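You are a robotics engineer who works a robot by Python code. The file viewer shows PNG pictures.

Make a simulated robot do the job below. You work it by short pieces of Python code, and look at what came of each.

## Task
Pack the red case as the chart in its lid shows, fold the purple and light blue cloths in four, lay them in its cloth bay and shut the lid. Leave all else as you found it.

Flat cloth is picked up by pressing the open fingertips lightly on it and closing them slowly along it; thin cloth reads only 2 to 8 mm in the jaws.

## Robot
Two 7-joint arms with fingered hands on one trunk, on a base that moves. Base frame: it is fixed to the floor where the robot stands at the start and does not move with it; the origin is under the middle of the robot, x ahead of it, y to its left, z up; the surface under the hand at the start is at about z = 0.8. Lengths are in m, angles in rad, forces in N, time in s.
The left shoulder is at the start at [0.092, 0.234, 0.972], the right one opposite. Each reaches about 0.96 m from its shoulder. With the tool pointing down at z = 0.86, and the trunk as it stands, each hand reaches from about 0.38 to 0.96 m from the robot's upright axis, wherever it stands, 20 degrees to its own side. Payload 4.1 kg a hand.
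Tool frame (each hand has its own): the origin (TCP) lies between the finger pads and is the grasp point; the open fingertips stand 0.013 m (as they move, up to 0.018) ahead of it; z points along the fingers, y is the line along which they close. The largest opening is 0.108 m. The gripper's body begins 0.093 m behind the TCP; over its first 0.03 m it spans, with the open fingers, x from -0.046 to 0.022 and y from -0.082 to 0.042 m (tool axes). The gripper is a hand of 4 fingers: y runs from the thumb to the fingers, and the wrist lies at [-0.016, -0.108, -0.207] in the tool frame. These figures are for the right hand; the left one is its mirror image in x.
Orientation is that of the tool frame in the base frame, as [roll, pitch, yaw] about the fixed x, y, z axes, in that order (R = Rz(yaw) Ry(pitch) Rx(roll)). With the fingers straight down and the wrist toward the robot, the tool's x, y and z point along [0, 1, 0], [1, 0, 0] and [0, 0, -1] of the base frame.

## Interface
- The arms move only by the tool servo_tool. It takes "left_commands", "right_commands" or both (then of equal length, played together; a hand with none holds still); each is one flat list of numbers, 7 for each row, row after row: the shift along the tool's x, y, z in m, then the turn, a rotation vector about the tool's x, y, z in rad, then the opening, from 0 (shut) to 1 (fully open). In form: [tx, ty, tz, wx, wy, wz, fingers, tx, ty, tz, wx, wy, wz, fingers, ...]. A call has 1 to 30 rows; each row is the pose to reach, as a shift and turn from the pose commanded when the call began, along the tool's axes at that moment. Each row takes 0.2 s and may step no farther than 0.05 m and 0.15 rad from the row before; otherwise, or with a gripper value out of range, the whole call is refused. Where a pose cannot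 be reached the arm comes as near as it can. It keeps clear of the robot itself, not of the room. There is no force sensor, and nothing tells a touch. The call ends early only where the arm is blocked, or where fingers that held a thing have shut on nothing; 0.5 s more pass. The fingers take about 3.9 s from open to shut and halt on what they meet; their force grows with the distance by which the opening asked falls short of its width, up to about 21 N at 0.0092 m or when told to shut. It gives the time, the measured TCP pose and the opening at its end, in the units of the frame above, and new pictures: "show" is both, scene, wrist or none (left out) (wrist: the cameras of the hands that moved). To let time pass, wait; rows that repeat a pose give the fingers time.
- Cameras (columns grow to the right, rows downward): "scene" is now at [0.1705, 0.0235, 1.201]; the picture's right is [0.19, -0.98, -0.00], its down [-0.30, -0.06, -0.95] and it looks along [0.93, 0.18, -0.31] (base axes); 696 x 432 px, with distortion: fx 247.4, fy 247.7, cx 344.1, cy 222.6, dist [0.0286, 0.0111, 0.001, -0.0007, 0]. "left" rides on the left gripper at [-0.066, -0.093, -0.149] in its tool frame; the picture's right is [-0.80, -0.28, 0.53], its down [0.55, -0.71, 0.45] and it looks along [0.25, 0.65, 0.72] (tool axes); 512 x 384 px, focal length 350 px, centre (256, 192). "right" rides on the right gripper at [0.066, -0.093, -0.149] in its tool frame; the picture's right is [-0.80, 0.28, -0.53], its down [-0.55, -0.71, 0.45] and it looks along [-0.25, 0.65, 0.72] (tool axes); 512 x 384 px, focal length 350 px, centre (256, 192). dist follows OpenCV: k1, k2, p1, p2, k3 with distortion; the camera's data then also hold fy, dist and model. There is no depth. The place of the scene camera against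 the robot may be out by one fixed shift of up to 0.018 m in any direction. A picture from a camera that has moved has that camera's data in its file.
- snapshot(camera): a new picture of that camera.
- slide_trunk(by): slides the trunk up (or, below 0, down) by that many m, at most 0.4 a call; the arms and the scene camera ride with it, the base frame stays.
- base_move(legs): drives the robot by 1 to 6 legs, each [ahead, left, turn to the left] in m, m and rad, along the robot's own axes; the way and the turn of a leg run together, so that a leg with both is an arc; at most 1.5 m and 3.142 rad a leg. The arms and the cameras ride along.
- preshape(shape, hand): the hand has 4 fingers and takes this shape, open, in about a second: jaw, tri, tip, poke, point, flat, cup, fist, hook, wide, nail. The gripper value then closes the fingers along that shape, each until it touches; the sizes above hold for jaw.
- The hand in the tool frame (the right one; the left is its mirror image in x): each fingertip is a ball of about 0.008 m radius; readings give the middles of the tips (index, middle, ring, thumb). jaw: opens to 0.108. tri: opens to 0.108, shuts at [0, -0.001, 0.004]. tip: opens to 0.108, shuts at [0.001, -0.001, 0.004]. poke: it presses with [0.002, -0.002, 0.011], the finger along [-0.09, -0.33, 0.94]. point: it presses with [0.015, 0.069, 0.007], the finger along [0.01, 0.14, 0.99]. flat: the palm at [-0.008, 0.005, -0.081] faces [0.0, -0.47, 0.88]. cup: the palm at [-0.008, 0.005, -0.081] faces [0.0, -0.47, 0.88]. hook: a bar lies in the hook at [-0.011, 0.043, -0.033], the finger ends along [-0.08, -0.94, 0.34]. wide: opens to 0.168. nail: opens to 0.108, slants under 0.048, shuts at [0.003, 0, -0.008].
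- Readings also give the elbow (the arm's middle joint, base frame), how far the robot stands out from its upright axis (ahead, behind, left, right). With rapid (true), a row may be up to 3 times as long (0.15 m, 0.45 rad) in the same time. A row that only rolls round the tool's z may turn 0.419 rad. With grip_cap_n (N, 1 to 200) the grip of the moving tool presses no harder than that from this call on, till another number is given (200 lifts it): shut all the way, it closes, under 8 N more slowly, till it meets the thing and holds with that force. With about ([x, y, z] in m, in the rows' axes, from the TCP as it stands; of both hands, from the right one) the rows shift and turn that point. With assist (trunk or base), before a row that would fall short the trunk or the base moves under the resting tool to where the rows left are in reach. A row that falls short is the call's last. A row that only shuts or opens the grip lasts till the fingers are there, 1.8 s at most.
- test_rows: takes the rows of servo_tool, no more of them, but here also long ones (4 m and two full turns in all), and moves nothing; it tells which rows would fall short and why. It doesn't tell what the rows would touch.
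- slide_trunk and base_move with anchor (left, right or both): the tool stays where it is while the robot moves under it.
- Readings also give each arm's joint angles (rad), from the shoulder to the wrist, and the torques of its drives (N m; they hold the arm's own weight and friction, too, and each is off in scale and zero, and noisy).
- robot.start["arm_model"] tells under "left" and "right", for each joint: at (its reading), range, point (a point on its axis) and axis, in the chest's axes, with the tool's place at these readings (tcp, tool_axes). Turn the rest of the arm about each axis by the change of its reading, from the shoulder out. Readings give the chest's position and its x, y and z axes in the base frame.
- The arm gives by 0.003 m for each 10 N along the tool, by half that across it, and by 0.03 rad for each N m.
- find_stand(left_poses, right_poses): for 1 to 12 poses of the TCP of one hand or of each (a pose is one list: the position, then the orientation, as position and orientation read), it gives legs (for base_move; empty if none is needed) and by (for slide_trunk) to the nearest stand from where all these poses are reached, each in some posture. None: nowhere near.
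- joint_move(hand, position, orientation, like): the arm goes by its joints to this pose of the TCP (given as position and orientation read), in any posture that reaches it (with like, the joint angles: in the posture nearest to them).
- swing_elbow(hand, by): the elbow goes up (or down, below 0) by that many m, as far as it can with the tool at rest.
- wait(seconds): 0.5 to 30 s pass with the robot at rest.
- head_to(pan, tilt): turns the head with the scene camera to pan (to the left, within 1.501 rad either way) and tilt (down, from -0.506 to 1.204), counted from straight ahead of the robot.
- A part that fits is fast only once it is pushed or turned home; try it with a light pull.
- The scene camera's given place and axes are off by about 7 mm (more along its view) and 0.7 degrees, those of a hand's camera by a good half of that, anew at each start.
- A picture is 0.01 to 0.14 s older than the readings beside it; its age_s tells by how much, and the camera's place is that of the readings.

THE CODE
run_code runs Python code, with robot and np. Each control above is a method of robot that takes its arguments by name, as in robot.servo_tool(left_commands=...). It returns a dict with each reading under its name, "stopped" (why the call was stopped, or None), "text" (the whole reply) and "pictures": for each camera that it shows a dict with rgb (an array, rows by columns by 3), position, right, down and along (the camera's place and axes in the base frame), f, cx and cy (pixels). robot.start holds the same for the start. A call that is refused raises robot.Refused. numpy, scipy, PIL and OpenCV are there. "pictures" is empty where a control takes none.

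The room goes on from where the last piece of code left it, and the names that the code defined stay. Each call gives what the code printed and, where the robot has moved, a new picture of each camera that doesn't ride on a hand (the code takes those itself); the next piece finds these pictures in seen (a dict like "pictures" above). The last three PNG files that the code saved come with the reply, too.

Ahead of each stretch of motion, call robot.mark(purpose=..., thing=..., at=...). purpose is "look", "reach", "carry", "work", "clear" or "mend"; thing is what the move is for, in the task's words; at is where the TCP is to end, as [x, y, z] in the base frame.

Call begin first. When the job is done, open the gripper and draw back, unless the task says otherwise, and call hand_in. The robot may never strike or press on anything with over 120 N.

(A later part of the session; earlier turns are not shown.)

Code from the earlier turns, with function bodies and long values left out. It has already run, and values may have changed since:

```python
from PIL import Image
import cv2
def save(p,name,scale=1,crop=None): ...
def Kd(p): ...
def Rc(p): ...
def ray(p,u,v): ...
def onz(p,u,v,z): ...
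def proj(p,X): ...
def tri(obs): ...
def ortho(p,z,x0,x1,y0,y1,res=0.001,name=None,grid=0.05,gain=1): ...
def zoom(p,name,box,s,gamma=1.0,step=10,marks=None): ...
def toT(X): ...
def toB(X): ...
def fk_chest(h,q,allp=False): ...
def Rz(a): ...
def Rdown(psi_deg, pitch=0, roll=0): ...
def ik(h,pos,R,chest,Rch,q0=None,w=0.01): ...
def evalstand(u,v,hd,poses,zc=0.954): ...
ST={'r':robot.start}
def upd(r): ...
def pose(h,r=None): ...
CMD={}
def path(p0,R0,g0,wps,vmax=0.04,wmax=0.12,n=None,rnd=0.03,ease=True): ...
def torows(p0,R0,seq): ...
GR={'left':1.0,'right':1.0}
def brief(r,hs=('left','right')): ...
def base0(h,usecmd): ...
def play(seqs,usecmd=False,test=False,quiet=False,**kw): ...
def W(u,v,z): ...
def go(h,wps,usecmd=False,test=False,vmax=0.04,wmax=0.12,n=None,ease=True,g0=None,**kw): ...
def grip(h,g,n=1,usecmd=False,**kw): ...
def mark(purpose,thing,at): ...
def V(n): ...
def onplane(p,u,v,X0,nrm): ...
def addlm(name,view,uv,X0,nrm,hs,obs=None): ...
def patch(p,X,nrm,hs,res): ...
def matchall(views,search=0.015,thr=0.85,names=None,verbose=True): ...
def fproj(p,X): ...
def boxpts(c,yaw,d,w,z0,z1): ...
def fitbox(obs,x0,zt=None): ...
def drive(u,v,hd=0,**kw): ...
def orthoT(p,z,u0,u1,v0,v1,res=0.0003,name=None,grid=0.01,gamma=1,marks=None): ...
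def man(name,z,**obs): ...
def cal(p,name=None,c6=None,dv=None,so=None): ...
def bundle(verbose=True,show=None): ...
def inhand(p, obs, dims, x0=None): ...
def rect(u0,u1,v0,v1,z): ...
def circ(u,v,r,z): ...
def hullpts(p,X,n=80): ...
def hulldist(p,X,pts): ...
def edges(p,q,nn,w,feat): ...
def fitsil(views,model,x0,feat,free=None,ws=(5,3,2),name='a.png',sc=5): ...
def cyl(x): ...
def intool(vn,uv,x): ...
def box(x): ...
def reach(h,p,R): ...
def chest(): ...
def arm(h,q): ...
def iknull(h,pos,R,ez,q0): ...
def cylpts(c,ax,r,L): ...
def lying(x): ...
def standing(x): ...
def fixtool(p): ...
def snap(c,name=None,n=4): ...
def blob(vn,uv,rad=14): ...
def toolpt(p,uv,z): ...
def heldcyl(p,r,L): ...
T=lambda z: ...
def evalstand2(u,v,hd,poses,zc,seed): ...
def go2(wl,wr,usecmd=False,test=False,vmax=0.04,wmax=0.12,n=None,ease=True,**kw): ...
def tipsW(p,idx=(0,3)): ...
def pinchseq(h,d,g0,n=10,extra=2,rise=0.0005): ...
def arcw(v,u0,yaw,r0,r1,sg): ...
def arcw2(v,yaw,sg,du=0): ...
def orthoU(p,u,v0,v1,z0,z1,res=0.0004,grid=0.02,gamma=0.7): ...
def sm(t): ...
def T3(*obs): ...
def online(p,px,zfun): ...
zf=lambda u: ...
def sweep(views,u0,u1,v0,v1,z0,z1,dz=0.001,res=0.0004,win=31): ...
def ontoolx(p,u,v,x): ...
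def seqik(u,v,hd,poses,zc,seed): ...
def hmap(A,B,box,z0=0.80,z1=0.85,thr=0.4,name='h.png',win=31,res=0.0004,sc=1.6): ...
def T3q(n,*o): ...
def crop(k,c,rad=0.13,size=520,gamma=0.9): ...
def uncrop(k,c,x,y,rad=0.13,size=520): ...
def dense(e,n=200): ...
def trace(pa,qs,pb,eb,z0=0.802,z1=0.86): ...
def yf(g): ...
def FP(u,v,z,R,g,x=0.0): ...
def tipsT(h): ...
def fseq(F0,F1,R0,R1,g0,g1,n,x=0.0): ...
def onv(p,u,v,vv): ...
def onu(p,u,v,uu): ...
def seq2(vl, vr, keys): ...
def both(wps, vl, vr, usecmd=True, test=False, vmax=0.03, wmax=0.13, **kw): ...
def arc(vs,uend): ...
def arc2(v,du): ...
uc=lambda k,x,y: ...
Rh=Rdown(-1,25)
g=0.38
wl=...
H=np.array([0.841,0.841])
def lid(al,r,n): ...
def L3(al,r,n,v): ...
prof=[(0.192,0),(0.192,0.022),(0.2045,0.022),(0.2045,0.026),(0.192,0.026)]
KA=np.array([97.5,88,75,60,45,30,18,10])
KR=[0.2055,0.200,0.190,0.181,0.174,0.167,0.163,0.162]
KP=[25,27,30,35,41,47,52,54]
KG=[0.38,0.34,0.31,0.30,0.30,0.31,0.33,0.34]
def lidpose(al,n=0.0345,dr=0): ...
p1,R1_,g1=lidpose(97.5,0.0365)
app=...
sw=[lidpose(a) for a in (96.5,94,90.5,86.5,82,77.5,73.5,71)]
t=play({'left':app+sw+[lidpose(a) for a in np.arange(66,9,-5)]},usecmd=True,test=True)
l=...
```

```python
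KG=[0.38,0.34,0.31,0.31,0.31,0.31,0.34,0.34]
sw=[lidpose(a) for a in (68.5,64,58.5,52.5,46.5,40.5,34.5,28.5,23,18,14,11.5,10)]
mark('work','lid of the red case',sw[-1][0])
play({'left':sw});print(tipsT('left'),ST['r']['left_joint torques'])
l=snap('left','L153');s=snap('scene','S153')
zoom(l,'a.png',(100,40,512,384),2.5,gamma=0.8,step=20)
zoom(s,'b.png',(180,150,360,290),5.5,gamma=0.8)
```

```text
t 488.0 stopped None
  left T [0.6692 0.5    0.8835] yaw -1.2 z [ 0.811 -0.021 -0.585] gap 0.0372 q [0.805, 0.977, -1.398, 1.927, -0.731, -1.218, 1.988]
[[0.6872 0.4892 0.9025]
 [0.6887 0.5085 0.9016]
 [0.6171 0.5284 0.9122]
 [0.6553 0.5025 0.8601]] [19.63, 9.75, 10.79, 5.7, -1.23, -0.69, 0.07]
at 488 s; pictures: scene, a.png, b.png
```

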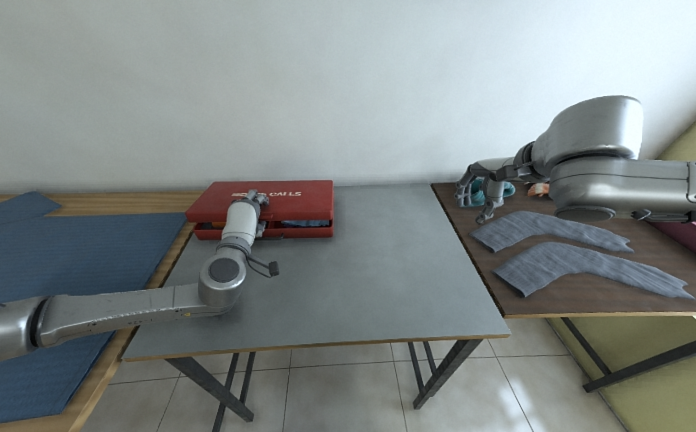

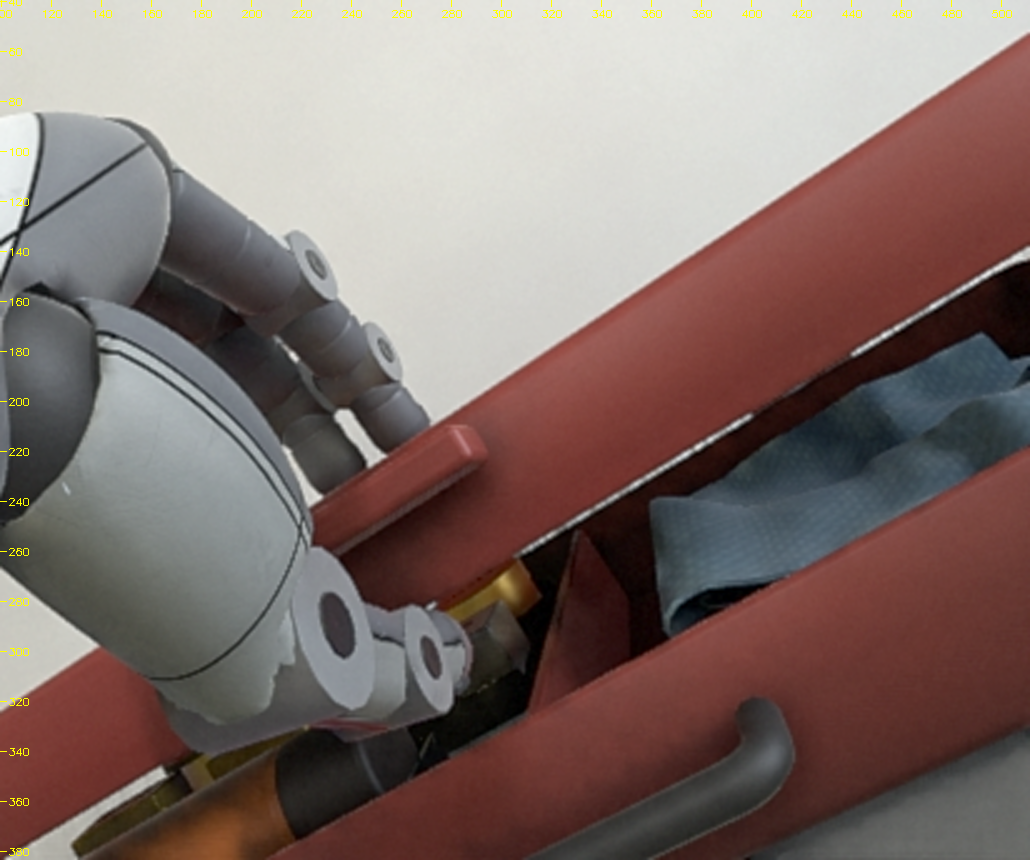

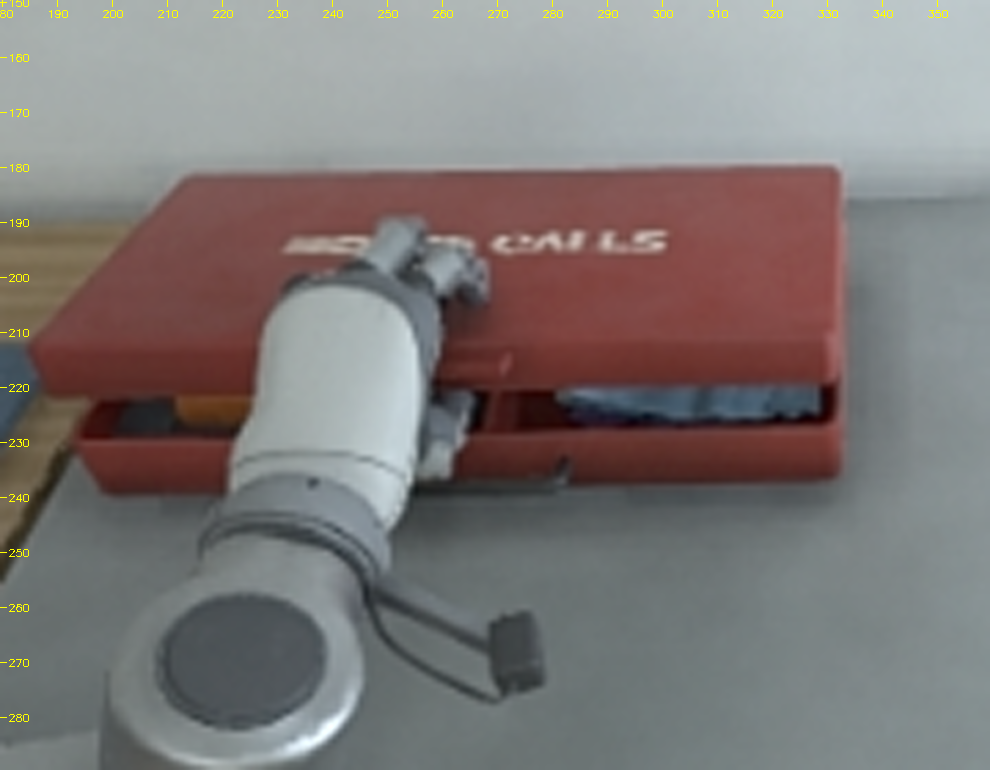

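```python
def TP(u,z,p,g):
    R=Rdown(-1.4,p);return (W(u,0.4995,z)-R@np.array([0,-yf(g)-0.001,0.0025]),R,g)
def FPp(u,z,p,g):
    R=Rdown(-1.4,p);return (FP(u,0.4995,z,R,g),R,g)
wps=[TP(0.653,0.8525,54,0.34)+(0.005,),TP(0.641,0.8505,52,0.34)+(0.005,),TP(0.626,0.850,46,0.34)+(0.007,),FPp(0.667,0.884,25,0.38)+(0.01,),FPp(0.667,0.878,22,0.38)+(0.004,)]
sq=path(*CMD['left'],GR['left'],wps,wmax=0.11)
for p,R,g in sq: print(toT(p+R@[0,yf(g),0.0042]).round(3),toT(p+R@[0,-yf(g)-0.001,0.0025]).round(3))
mark('work','lid of the red case',sq[-1][0])
play({'left':sq},usecmd=True);print(tipsT('left'),ST['r']['left_joint torques'],toT(sq[-1][0]))
l=snap('left','L154');s=snap('scene','S154')
zoom(l,'a.png',(100,40,512,384),2.5,gamma=0.8,step=20)
zoom(s,'b.png',(180,150,360,290),5.5,gamma=0.8)
```

```text
[0.687 0.499 0.901] [0.654 0.5   0.859]
[0.686 0.499 0.896] [0.653 0.5   0.854]
[0.682 0.499 0.894] [0.649 0.5   0.852]
[0.678 0.499 0.892] [0.644 0.499 0.851]
[0.673 0.499 0.891] [0.638 0.499 0.85 ]
[0.667 0.499 0.888] [0.63 0.5  0.85]
[0.665 0.499 0.887] [0.624 0.5   0.851]
[0.666 0.499 0.886] [0.621 0.5   0.854]
[0.667 0.499 0.885] [0.617 0.5   0.858]
[0.667 0.499 0.883] [0.614 0.501 0.86 ]
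[0.667 0.499 0.88 ] [0.613 0.501 0.859]
[0.667 0.499 0.878] [0.613 0.501 0.858]
t 490.9 stopped None
  left T [0.6393 0.5    0.8766] yaw -1.8 z [ 0.387 -0.009 -0.922] gap 0.0425 q [0.984, 1.075, -1.379, 2.171, 0.075, -1.222, 1.663]
[[0.6668 0.4888 0.8848]
 [0.6693 0.5084 0.8852]
 [0.6101 0.5278 0.9287]
 [0.6141 0.5033 0.8629]] [13.55, 7.85, 5.49, 3.06, 0.64, -0.4, -0.08] [0.6392 0.5002 0.8713]
at 491 s; pictures: scene, a.png, b.png
```

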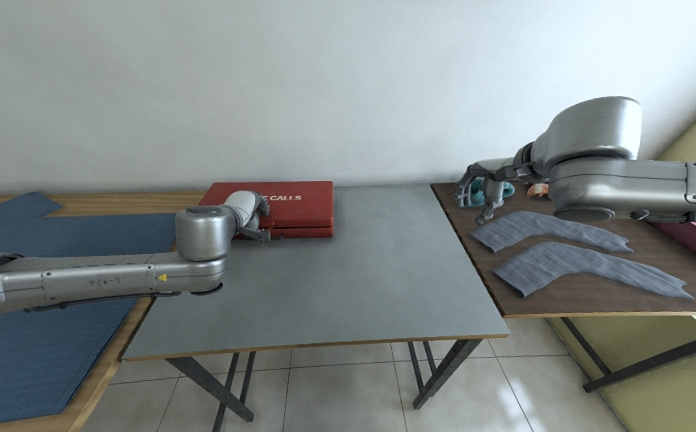

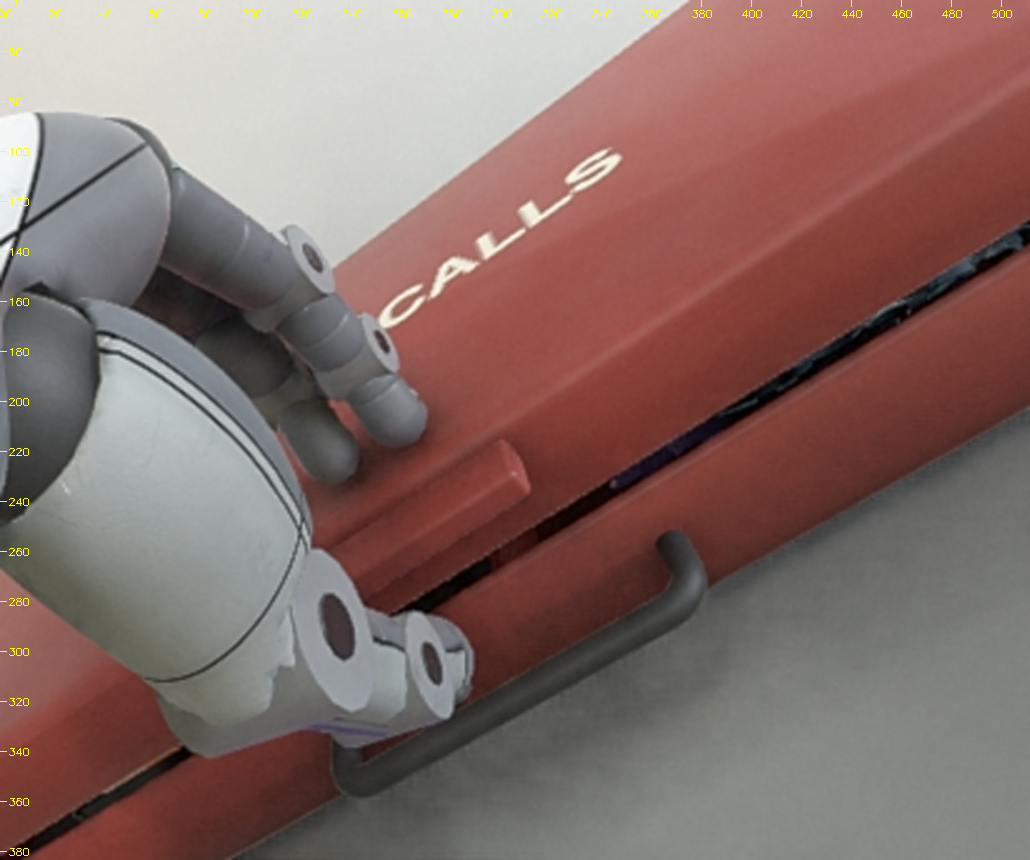

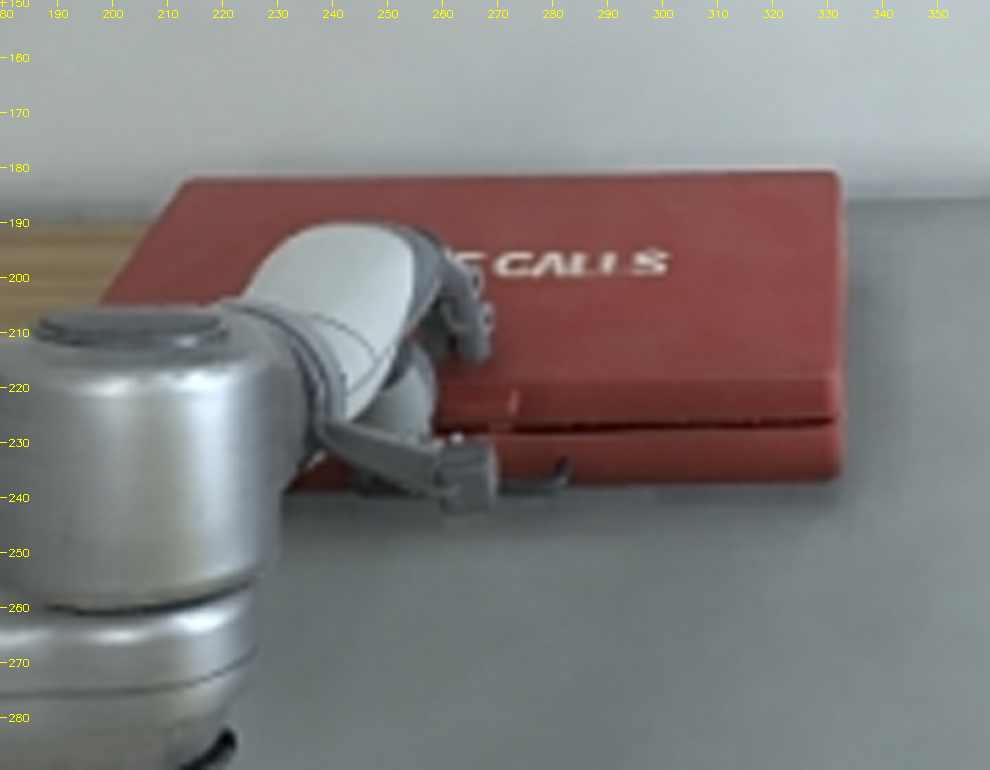

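```python
mark('work','lid of the red case',FPp(0.667,0.868,22,0.38)[0])
z=0.878
for step in range(3):
    sq=[FPp(0.667,z-0.002,22,0.38),FPp(0.667,z-0.004,22,0.38)];z-=0.004
    r=play({'left':sq},usecmd=True,quiet=True)
    tz=tipsT('left')[:2,2].mean();defl=toT(pose('left')[0])[2]-toT(sq[-1][0])[2]
    print('cmd',round(z,4),'tips',round(tz,4),'deflection',round(defl,4),ST['r']['left_joint torques'],r['stopped'])
    if r['stopped'] or tz<0.880: break
l=snap('left','L155');s=snap('scene','S155')
zoom(l,'a.png',(100,40,512,384),2.5,gamma=0.8,step=20)
zoom(s,'b.png',(180,150,360,290),5.5,gamma=0.8)
```

```text
cmd 0.874 tips 0.8824 deflection 0.0073 [11.06, 6.51, 3.91, 3.28, 1.45, 0.17, -0.01] None
cmd 0.87 tips 0.8791 deflection 0.0085 [9.85, 6.14, 2.72, 3.24, 1.83, 0.2, 0.03] None
at 493 s; pictures: scene, a.png, b.png
```

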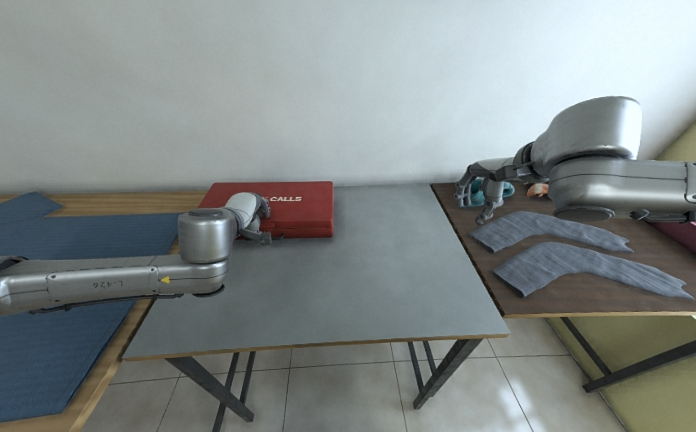

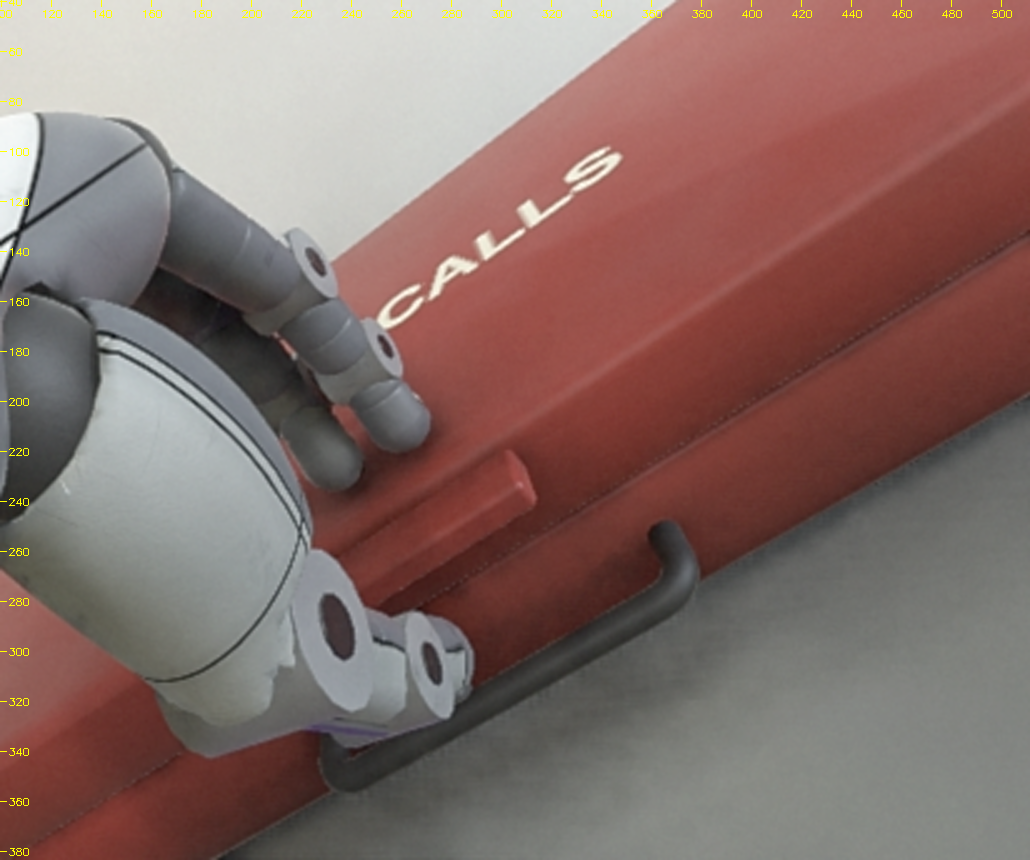

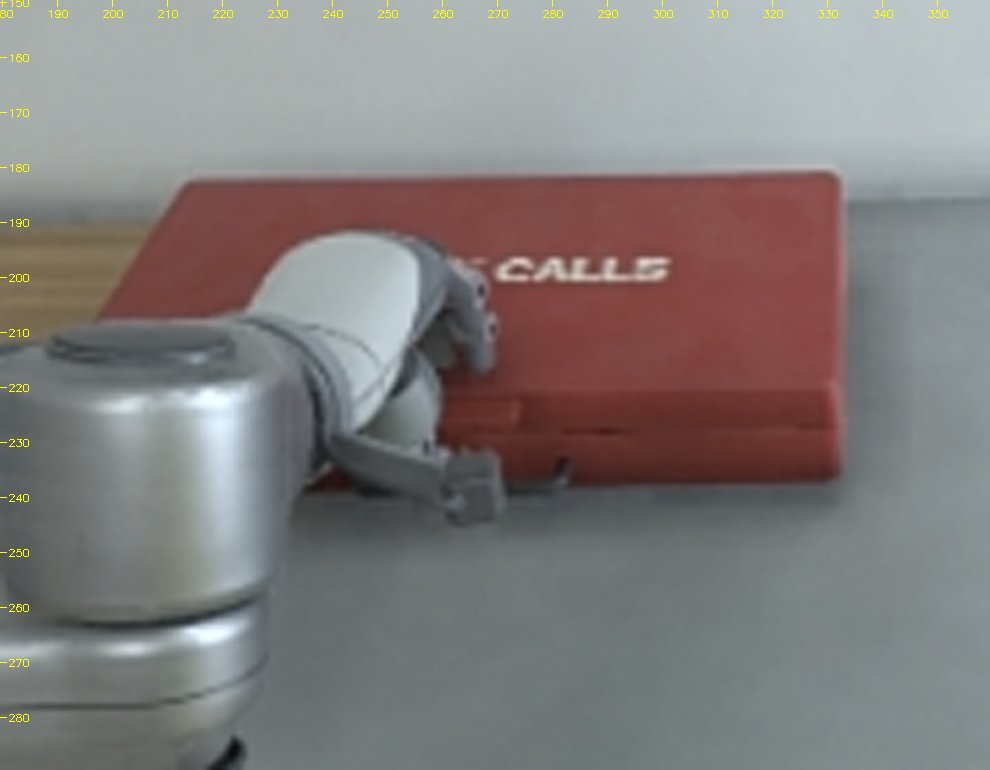

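```python
sq=[FPp(0.667,0.8685,22,0.38),FPp(0.667,0.867,22,0.38)]
r=play({'left':sq},usecmd=True,quiet=True)
print('tips',tipsT('left')[:2,2].mean(),'deflection',toT(pose('left')[0])[2]-toT(sq[-1][0])[2],r['stopped'])
lp=snap('left','L156')
mark('clear','lid of the red case',FPp(0.664,0.89,30,0.38)[0])
play({'left':path(*CMD['left'],0.38,[FPp(0.667,0.882,22,0.38)+(0.007,),FPp(0.664,0.888,30,0.38)+(0.005,)])},usecmd=True)
print(tipsT('left'))
l=snap('left','L157');s=snap('scene','S157')
def front(p,v0=0.31,v1=0.50,res=0.00018):
    vs=np.arange(v1,v0,-res);zs=np.arange(0.88,0.80,-res);Z,Vv=np.meshgrid(zs,vs,indexing='ij')
    U=0.648+0.0244*(Vv-0.5)
    uv=proj(p,toB(np.stack([U.ravel(),Vv.ravel(),Z.ravel()],1))).astype(np.float32)
    im=cv2.remap(p['rgb'],uv[:,0].reshape(Z.shape),uv[:,1].reshape(Z.shape),cv2.INTER_CUBIC);im=((im/255.)**0.7*255).astype(np.uint8)
    for z in np.arange(0.81,0.88,0.01): k=int((0.88-z)/res);cv2.line(im,(0,k),(25,k),(255,255,0),1);cv2.putText(im,'%.2f'%z,(28,k+4),0,0.4,(255,255,0),1)
    return im
Image.fromarray(np.vstack([front(V('L154')),front(lp),front(l)])).save('a.png')
```

```text
tips 0.8786 deflection 0.010818432602292316 None
t 494.8 stopped None
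  left T [0.6371 0.5001 0.8778] yaw -1.4 z [ 0.497 -0.012 -0.868] gap 0.0394 q [0.925, 1.066, -1.386, 2.171, -0.124, -1.243, 1.728]
[[0.6637 0.4907 0.888 ]
 [0.6633 0.5085 0.8893]
 [0.6015 0.5281 0.9257]
 [0.6136 0.5032 0.8611]]
at 495 s; pictures: scene, a.png
```

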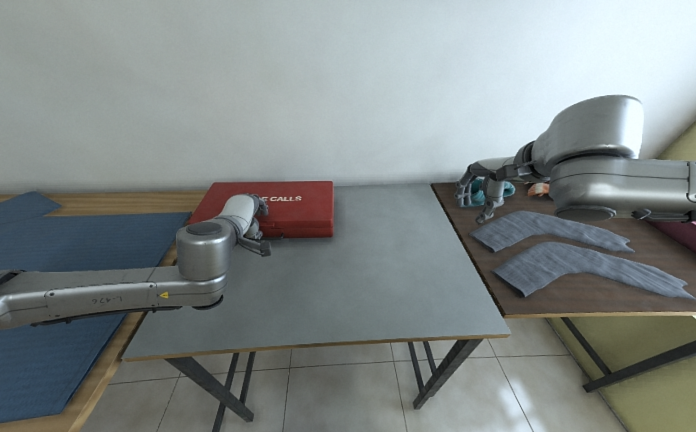

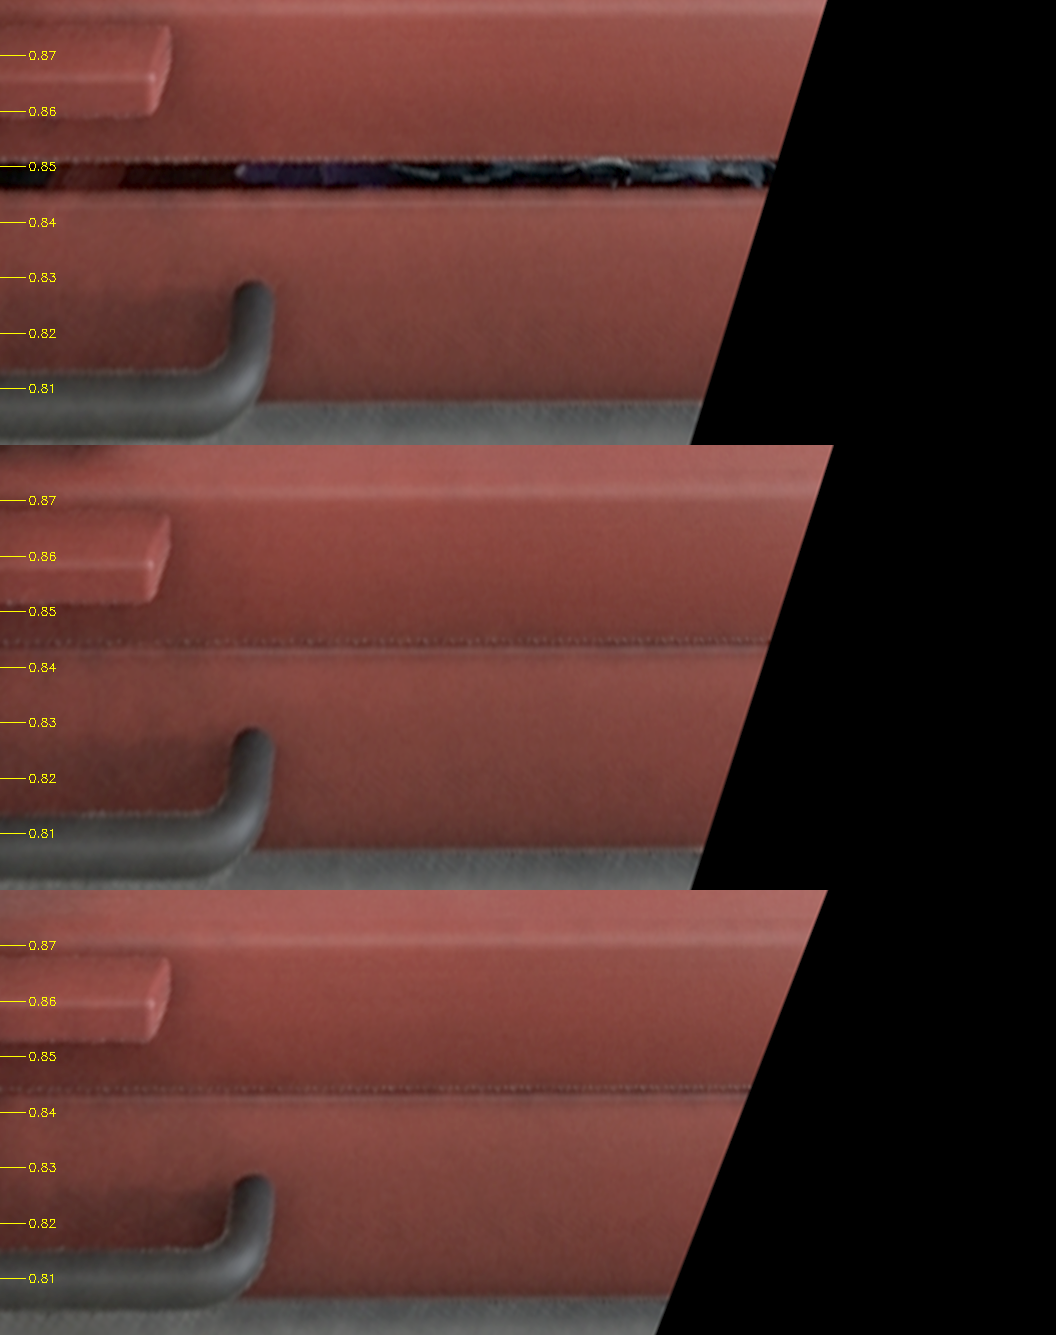

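```python
wps=[TP(0.624,0.8485,44,0.38)+(0.008,),TP(0.640,0.847,48,0.38)+(0.006,),TP(0.640,0.8555,48,0.38)+(0.003,)]
sq=path(*CMD['left'],GR['left'],wps,wmax=0.12)
mark('work','lid of the red case',sq[-1][0])
play({'left':sq},usecmd=True);print(tipsT('left'),'deflection',toT(pose('left')[0])[2]-toT(sq[-1][0])[2],ST['r']['left_joint torques'])
l=snap('left','L158');s=snap('scene','S158')
Image.fromarray(np.vstack([front(V('L157')),front(l)])).save('a.png')
zoom(l,'b.png',(150,150,450,384),3.3,gamma=0.7,step=20)
```

```text
t 497.1 stopped None
  left T [0.6586 0.4992 0.8772] yaw -1.1 z [ 0.743 -0.02  -0.669] gap 0.0415 q [0.801, 0.993, -1.377, 2.0, -0.6, -1.215, 1.901]
[[0.6807 0.4899 0.8953]
 [0.6799 0.5078 0.8962]
 [0.6098 0.5275 0.9113]
 [0.6385 0.5034 0.8508]] deflection -0.0017692642471491826 [20.9, 9.47, 13.35, 6.46, -2.47, -1.02, 0.13]
at 497 s; pictures: scene, a.png, b.png
```

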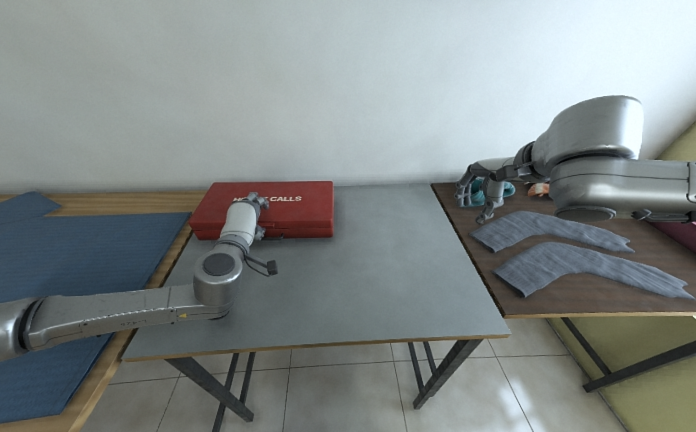

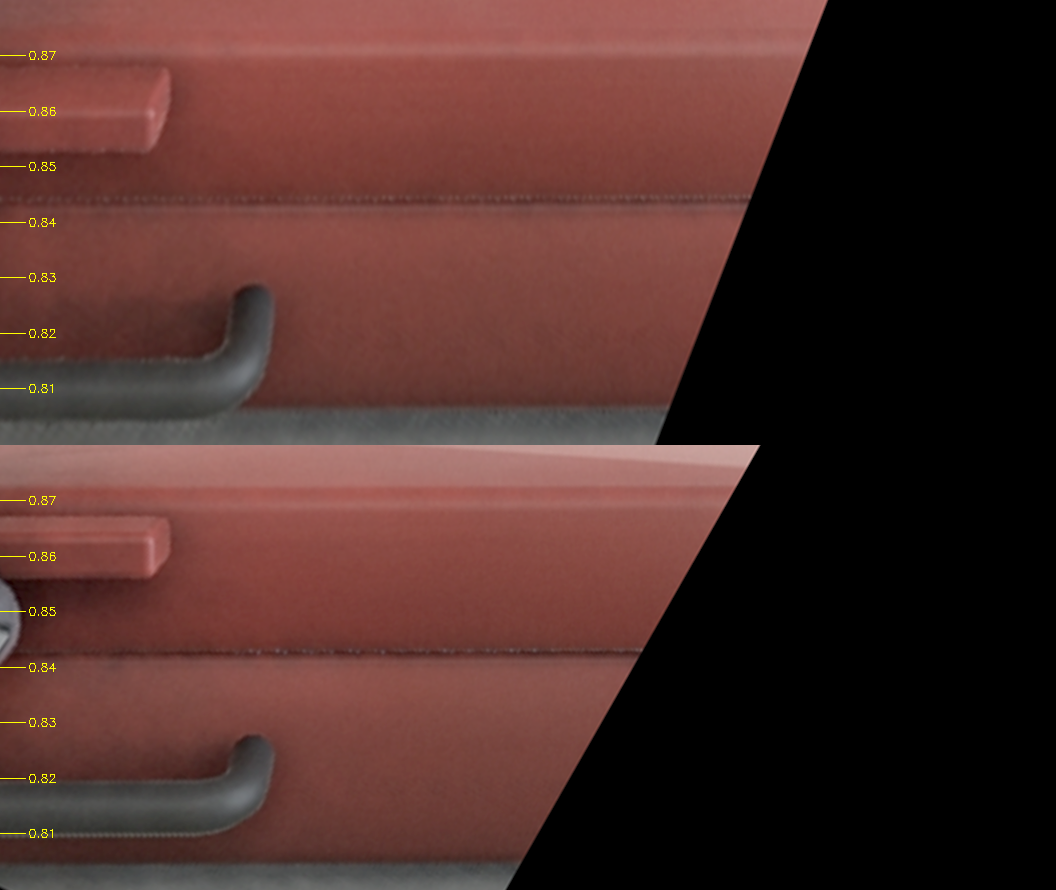

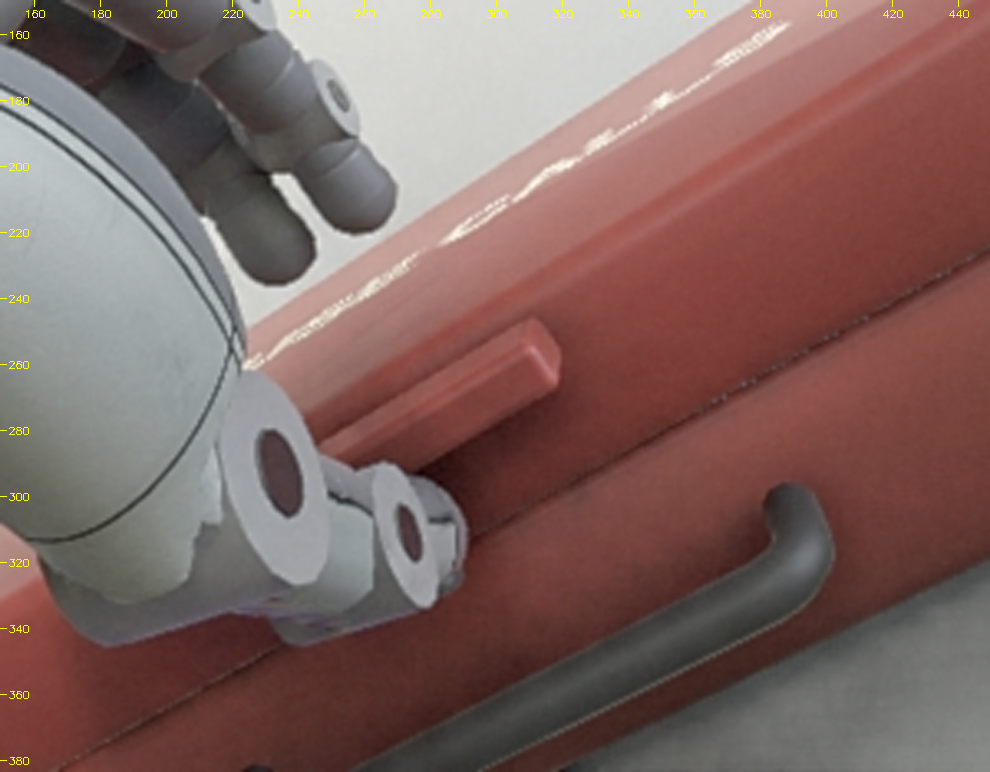

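```python
Re=Rdown(-5,12)
wl=[TP(0.638,0.847,48,0.38)+(0.005,),TP(0.612,0.851,45,0.40)+(0.012,),(W(0.585,0.505,0.925),Rdown(-2,30),0.62,0.022),(W(0.54,0.52,0.985),Re,1.0,0.014)]
sl=path(*CMD['left'],GR['left'],wl)
pr,Rr=pose('right')
sr=[(pr,Rr,GR['right']+(1.0-GR['right'])*min(1,(k+1)/len(sl))) for k in range(len(sl))]
CMD['right']=(pr,Rr)
t=play({'left':sl,'right':sr},usecmd=True,test=True)
if 'every row is in reach' in t['text']:
    mark('clear','red case',W(0.54,0.52,0.985))
    play({'left':sl,'right':sr},usecmd=True)
    l=snap('left','L159');s=snap('scene','S159')
    Image.fromarray(cv2.resize(s['rgb'],None,fx=2,fy=2,interpolation=cv2.INTER_CUBIC)).save('s.png')
    zoom(l,'a.png',(0,0,512,384),2,gamma=0.8,step=40)
```

```text
14 rows: every row is in reach
left fingertips at the last pose, as now bent (base frame): [[0.729, 0.224, 0.985], [0.738, 0.24, 0.986], [0.705, 0.28, 1.041], [0.683, 0.264, 0.975]]
right fingertips at the last pose, as now bent (base frame): [[0.544, -0.226, 0.961], [0.539, -0.244, 0.961], [0.497, -0.249, 1.025], [0.484, -0.22, 0.962]]
t 500.6 stopped None
  left T [0.5398 0.5205 0.9846] yaw -5.2 z [ 0.209 -0.019 -0.978] gap 0.102 q [0.642, 0.801, -0.464, 2.519, 0.539, -1.834, 1.002]
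  right T [0.561  0.0109 0.965 ] yaw 7.3 z [ 0.009 -0.001 -1.   ] gap 0.1032 q [1.105, 1.524, -1.147, 2.365, 0.974, -1.079, 1.178]
at 501 s; pictures: scene, s.png, a.png
```

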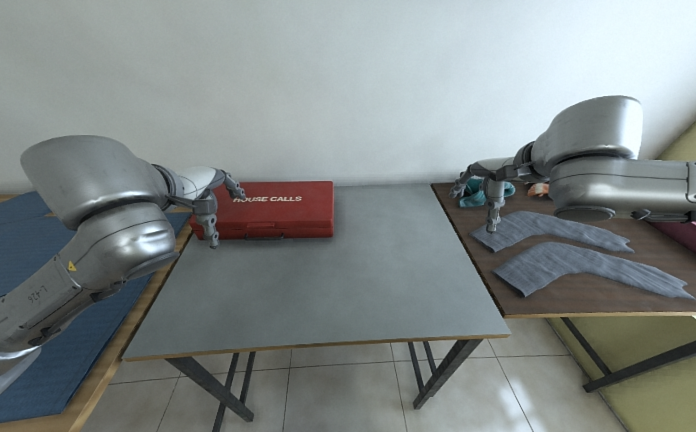

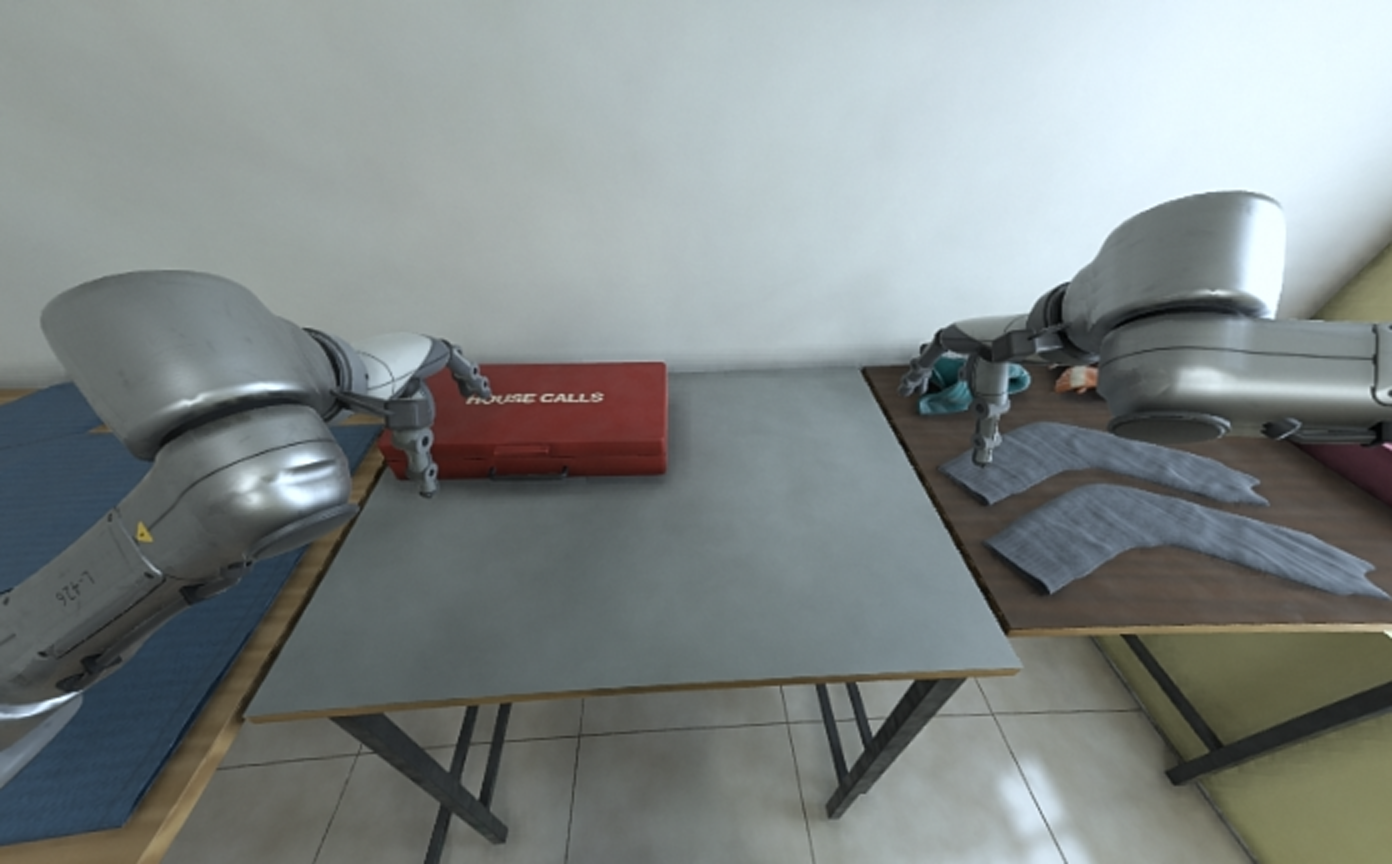

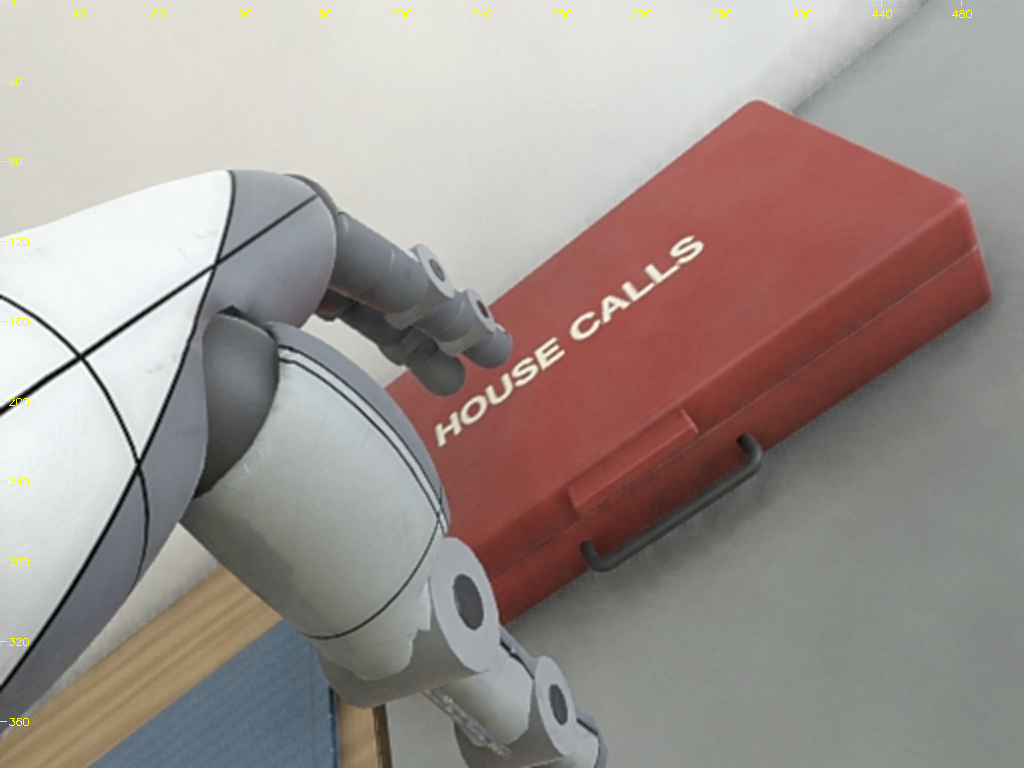

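```python
print(toT(ST['r']['left_elbow']),toT(ST['r']['right_elbow']),ST['r']['left_joint torques'])
ims=[orthoT(V(k),0.805,0.30,0.95,-0.75,1.15,res=0.0014,grid=0.1) for k in ('S5','S129','S159')]
Image.fromarray(np.vstack(ims)).save('o.png')
```

```text
[0.2968 0.7904 0.942 ] [ 0.2228 -0.2749  1.191 ] [17.0, 7.82, 7.85, 3.94, -1.59, 0.36, 0.11]
at 501 s; pictures: o.png
```

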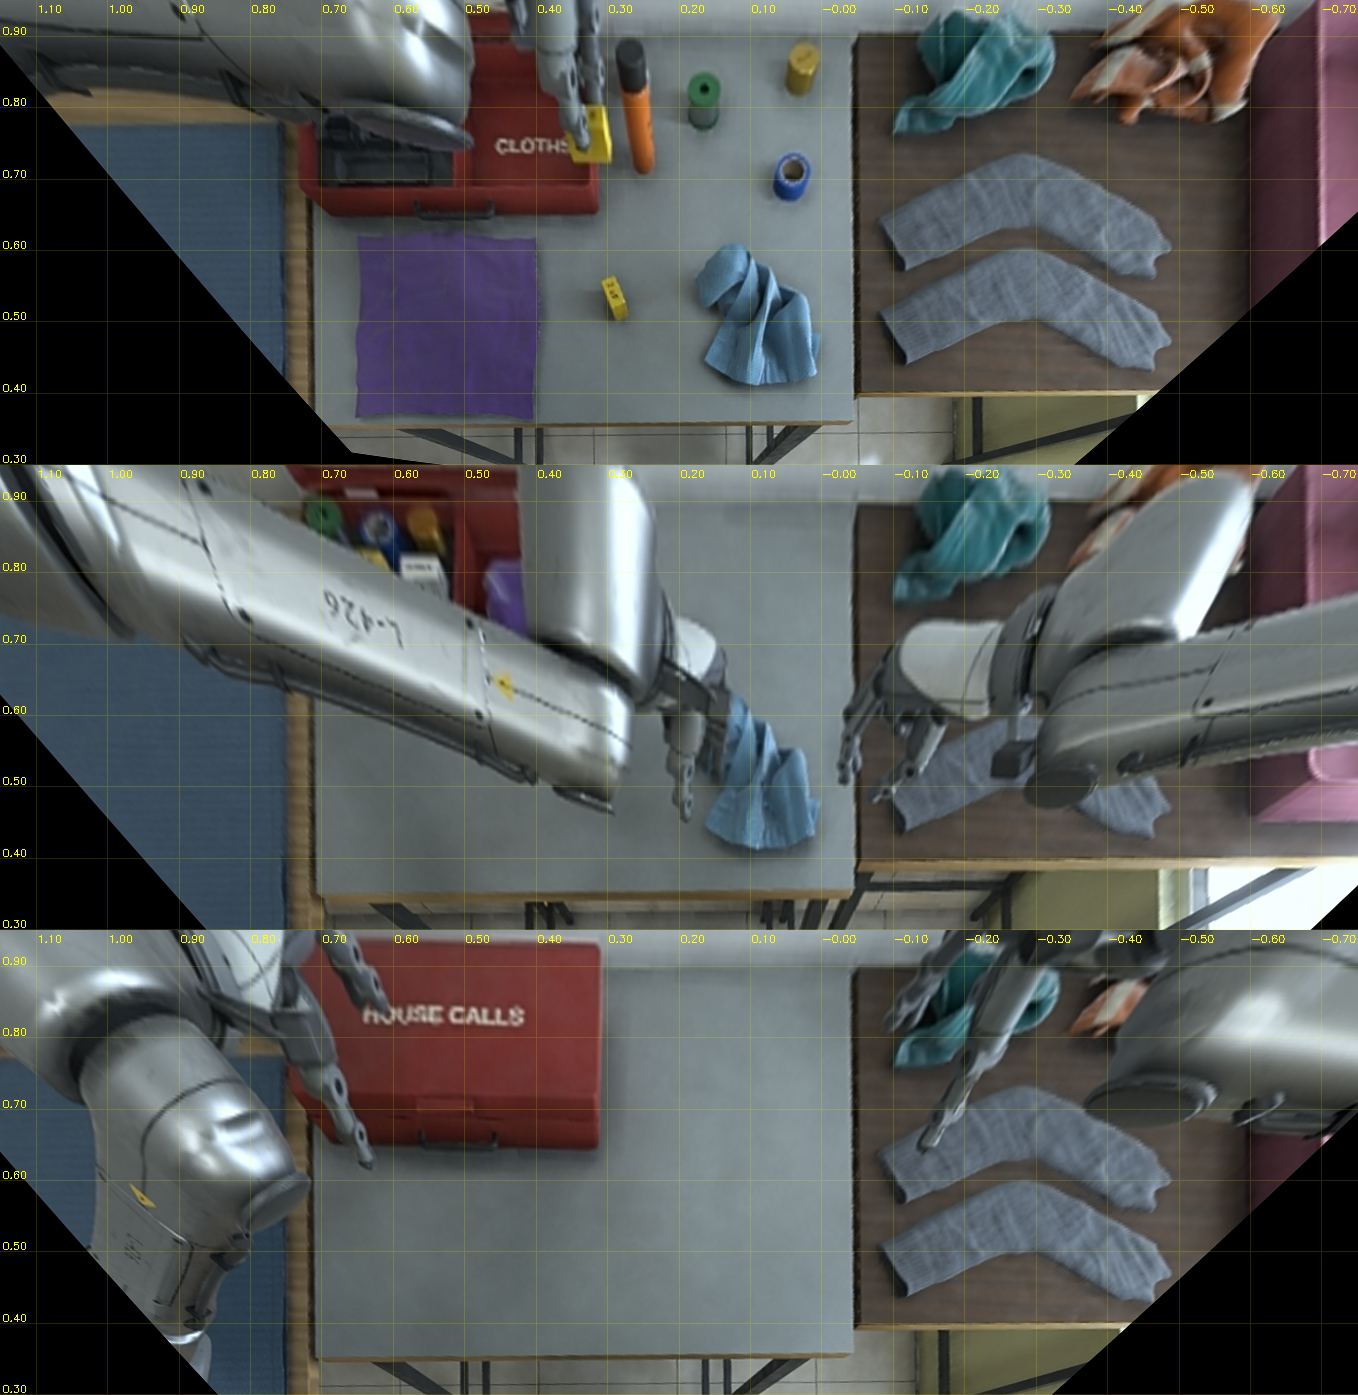

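Request:
hand_in()

```text
Handed in.
```

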